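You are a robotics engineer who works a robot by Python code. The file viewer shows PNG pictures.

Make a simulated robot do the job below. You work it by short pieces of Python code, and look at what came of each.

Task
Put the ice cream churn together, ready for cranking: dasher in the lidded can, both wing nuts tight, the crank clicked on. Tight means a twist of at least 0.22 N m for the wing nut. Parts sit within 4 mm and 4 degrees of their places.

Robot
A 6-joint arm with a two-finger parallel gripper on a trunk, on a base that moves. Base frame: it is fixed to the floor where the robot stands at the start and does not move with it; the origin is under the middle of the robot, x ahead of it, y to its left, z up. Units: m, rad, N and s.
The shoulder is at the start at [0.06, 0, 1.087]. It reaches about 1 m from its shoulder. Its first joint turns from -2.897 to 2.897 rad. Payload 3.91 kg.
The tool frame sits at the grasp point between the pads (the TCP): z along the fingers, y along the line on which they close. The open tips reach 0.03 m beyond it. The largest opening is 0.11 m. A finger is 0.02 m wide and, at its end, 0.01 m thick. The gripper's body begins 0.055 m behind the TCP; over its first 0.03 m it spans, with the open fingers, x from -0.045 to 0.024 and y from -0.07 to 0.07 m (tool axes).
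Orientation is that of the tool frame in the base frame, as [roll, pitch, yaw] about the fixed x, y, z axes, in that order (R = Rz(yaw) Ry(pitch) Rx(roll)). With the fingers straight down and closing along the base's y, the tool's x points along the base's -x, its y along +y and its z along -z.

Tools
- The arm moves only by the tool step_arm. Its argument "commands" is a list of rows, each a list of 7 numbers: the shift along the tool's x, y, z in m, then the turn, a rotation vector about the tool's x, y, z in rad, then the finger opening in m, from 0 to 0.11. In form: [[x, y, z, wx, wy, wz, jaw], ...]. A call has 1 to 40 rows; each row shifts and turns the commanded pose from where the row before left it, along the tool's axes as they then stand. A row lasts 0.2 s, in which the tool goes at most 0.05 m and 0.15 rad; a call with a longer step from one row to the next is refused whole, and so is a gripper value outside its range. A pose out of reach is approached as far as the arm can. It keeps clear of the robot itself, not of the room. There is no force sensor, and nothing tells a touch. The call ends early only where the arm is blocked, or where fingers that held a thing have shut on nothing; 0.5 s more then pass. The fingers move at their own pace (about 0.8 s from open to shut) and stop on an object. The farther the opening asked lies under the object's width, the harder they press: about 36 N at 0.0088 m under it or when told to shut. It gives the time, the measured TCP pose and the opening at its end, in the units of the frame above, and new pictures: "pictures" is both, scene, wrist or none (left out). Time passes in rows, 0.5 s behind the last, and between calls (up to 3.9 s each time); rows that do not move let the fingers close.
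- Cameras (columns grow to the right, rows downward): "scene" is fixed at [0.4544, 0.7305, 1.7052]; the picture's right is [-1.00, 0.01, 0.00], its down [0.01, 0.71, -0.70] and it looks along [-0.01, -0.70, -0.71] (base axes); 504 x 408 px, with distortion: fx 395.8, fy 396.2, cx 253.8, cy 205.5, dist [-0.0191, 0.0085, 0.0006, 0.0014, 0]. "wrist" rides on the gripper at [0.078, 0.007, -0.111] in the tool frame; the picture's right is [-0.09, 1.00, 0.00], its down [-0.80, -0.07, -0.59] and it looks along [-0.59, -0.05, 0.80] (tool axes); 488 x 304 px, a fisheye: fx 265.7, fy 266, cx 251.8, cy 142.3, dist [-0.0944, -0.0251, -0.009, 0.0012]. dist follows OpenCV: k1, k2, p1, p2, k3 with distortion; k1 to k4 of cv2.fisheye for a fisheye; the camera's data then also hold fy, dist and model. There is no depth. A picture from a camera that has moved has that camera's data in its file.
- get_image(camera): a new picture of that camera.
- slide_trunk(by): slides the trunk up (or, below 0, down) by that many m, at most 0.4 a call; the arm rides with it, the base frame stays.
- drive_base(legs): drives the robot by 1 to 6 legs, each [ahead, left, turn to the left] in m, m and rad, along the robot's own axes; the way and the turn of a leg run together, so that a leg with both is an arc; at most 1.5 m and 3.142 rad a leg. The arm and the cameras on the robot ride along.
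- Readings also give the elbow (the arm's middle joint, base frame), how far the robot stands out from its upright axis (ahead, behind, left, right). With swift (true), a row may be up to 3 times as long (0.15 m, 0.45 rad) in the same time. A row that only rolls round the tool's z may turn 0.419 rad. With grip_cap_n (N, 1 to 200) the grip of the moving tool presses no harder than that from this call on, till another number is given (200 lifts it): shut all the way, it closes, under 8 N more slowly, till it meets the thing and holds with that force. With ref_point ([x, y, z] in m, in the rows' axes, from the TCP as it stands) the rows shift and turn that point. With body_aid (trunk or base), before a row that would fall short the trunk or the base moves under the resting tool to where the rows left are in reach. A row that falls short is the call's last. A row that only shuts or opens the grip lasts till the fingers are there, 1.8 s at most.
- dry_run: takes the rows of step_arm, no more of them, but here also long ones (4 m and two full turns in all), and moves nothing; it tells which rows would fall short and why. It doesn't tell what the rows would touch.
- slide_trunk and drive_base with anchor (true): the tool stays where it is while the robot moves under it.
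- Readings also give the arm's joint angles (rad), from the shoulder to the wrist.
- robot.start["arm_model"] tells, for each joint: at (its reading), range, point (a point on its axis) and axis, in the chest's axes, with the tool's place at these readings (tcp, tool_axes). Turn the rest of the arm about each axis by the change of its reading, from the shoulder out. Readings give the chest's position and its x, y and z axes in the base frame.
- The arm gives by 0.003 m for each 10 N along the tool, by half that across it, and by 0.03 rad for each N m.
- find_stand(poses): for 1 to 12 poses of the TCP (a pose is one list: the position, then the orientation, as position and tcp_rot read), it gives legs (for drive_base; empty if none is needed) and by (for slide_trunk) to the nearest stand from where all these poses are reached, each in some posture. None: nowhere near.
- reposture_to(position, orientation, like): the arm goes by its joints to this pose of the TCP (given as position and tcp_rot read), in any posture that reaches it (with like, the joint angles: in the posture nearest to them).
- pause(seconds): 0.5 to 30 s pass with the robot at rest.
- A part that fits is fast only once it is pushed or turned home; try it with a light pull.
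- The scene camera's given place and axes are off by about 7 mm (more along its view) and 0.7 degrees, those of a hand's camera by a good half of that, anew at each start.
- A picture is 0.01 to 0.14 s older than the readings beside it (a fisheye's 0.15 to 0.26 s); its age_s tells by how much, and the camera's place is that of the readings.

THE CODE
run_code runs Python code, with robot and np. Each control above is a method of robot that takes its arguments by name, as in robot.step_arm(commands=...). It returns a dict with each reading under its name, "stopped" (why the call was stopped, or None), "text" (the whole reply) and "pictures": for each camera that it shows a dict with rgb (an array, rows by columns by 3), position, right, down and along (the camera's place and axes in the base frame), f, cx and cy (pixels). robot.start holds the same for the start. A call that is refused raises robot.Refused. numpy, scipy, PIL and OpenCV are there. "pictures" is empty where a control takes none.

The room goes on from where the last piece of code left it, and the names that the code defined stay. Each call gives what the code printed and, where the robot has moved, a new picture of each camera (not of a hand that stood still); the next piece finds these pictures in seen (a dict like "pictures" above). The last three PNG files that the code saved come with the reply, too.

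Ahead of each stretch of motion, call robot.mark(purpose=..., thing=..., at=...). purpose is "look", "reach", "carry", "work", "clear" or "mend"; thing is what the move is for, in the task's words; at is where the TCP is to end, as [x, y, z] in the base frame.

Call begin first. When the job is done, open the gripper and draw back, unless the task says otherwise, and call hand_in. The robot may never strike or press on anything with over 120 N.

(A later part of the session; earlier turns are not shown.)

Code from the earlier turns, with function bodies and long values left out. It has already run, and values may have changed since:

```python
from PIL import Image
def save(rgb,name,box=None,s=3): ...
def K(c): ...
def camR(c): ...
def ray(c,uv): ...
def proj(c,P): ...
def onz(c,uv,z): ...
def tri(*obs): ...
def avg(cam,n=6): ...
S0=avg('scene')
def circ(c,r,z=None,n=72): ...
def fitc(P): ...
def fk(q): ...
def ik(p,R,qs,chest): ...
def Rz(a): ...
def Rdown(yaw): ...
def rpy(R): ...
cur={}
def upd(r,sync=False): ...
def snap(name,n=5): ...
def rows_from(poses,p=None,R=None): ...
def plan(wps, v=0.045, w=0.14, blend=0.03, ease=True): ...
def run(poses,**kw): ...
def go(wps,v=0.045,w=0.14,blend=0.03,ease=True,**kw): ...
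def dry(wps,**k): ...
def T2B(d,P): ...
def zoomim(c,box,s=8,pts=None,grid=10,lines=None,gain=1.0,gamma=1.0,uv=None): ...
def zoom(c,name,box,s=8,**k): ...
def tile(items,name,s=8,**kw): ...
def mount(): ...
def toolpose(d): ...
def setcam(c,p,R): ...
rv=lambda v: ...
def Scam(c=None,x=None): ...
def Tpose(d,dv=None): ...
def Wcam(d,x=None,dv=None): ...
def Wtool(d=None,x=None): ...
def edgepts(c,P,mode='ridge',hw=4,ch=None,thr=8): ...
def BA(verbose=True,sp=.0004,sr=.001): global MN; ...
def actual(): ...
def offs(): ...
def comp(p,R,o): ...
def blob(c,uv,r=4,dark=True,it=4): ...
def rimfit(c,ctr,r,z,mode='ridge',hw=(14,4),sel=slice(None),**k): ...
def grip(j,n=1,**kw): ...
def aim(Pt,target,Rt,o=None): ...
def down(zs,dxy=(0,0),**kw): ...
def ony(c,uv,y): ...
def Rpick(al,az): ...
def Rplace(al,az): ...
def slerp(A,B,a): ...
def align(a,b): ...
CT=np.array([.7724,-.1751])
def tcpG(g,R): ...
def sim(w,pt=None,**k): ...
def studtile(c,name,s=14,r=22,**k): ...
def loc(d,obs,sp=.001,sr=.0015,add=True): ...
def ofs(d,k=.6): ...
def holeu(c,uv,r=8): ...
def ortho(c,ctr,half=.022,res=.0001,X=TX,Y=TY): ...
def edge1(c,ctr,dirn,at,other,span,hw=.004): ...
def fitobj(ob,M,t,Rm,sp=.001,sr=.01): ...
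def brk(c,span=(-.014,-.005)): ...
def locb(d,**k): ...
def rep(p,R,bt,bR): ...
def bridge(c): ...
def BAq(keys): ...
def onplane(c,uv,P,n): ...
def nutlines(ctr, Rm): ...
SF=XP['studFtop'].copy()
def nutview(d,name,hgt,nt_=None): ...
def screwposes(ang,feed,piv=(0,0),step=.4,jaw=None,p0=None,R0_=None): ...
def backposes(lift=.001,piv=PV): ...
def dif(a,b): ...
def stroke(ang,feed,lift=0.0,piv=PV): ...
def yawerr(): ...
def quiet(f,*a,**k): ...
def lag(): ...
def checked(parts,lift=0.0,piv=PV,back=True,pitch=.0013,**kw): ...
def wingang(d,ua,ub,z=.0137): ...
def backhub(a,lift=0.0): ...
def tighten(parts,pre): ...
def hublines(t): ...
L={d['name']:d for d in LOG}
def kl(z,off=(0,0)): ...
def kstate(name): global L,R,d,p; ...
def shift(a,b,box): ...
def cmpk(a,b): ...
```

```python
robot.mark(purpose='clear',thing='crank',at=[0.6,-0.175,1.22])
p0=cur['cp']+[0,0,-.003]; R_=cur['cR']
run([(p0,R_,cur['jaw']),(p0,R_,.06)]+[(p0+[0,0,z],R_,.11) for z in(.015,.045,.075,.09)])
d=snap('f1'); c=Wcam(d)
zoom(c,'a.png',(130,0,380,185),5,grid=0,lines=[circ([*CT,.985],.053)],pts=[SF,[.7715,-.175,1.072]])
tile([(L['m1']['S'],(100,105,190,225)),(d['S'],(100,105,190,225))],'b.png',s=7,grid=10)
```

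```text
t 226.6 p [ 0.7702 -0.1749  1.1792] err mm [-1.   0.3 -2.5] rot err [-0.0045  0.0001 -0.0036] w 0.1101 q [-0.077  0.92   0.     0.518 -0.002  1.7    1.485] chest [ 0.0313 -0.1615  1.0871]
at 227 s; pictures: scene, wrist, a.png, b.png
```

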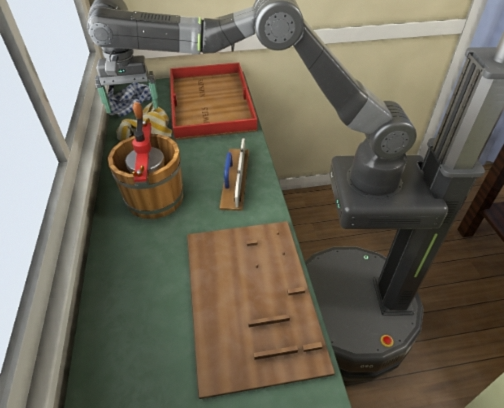

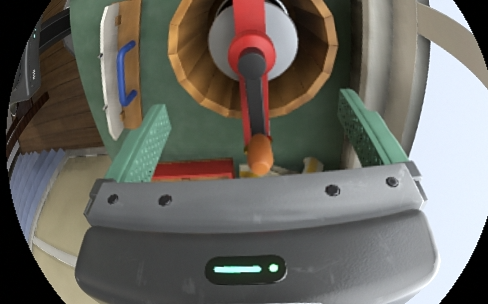

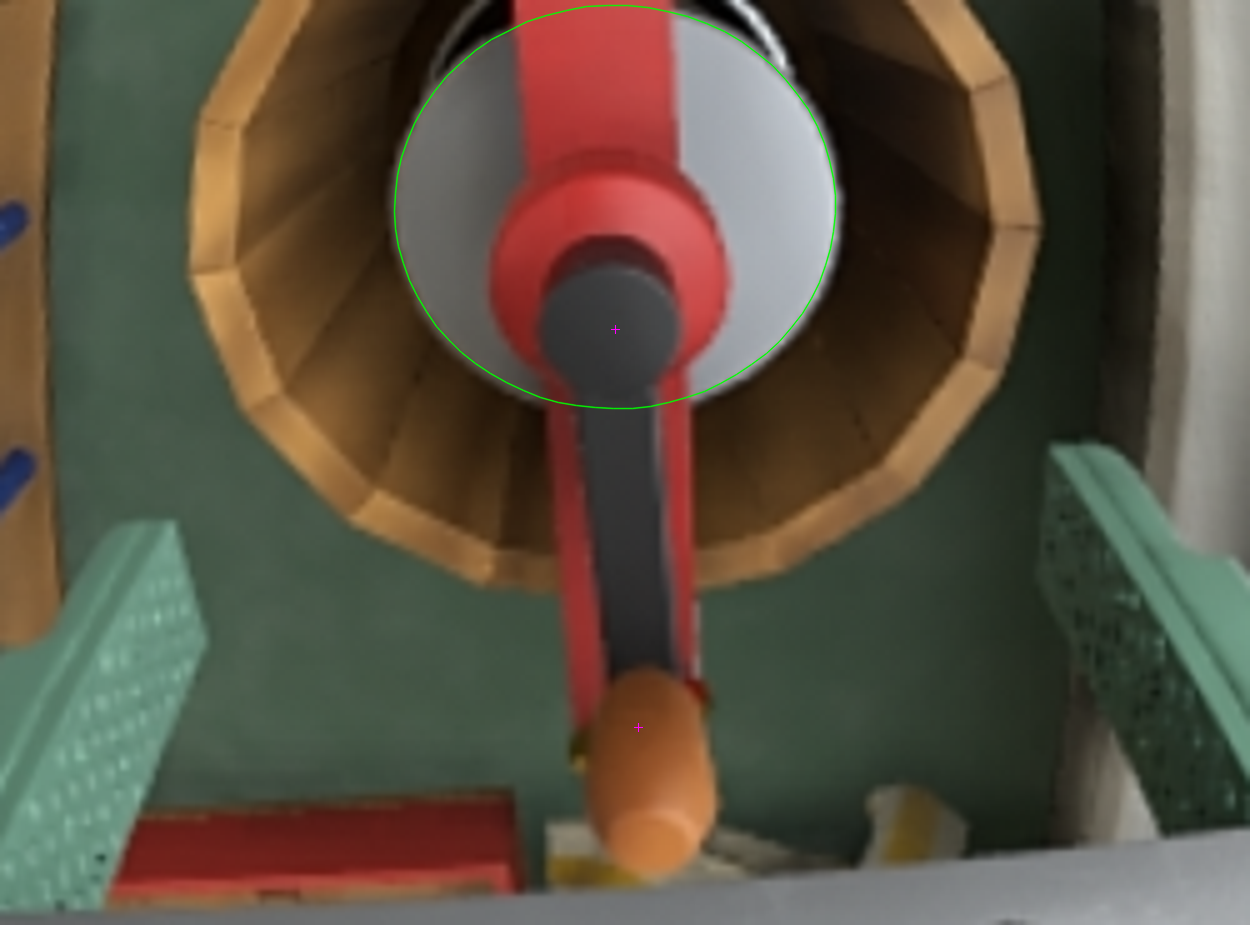

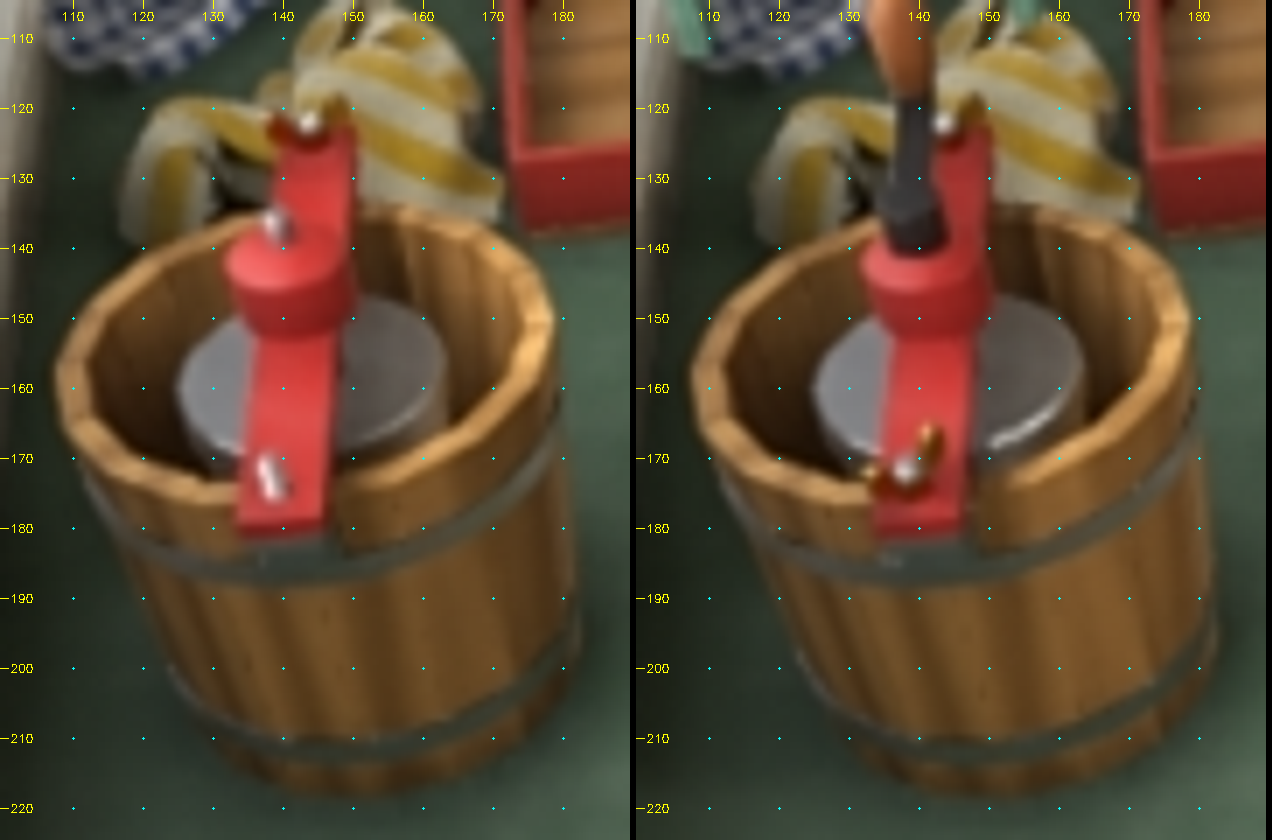

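```python
go([([.56,-.175,1.22],None,None)])
d=snap('f2'); Sc=Scam(d['S']); hub=np.array([.7712,-.175,1.072]); arm=np.array([np.cos(-1.406),np.sin(-1.406),0])
zoom(Sc,'a.png',(100,92,190,225),8,grid=0,pts=[hub,hub+.0796*arm+[0,0,.0433]])
df=np.abs(d['S']['rgb'].astype(float)*S0['rgb'].mean()/d['S']['rgb'].mean()-S0['rgb']).max(2); Image.fromarray(np.clip(df*4,0,255).astype(np.uint8)).resize((1008,816)).save('b.png')
```

```text
t 228.2 p [ 0.5592 -0.173   1.2171] err mm [-0.8  2.  -2.9] rot err [-0.0062 -0.0022 -0.0016] w 0.1101 q [-0.117  0.372  0.     1.292 -0.002  1.473  1.525] chest [ 0.0298 -0.1609  1.087 ]
at 228 s; pictures: scene, wrist, a.png, b.png
```

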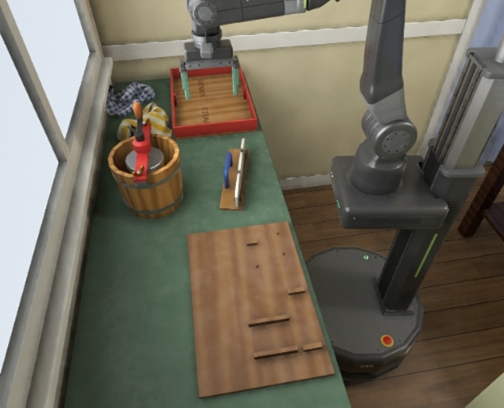

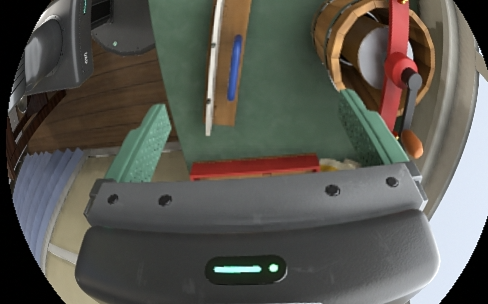

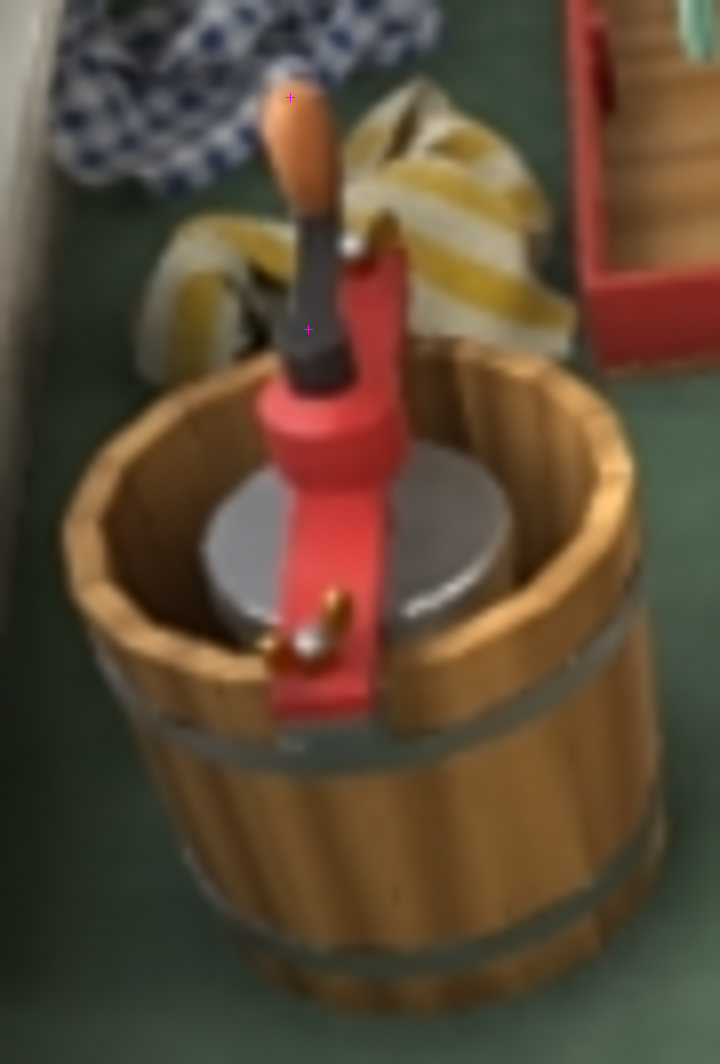

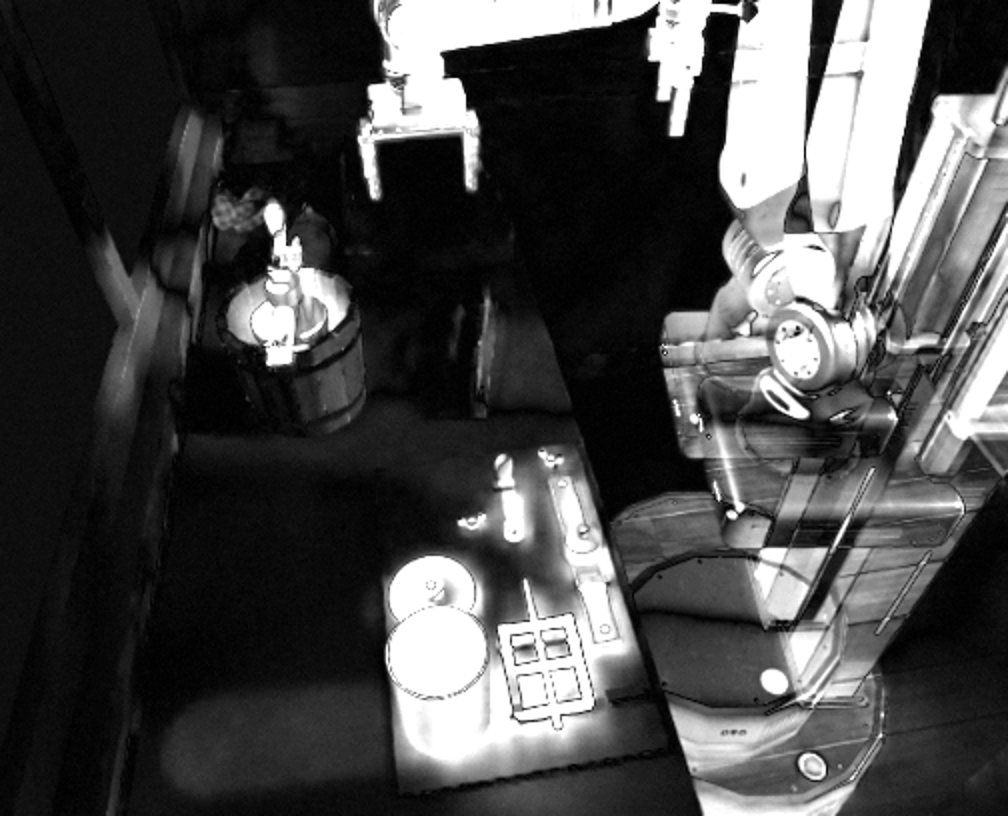

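Request:
hand_in()

```text
Handed in.
```

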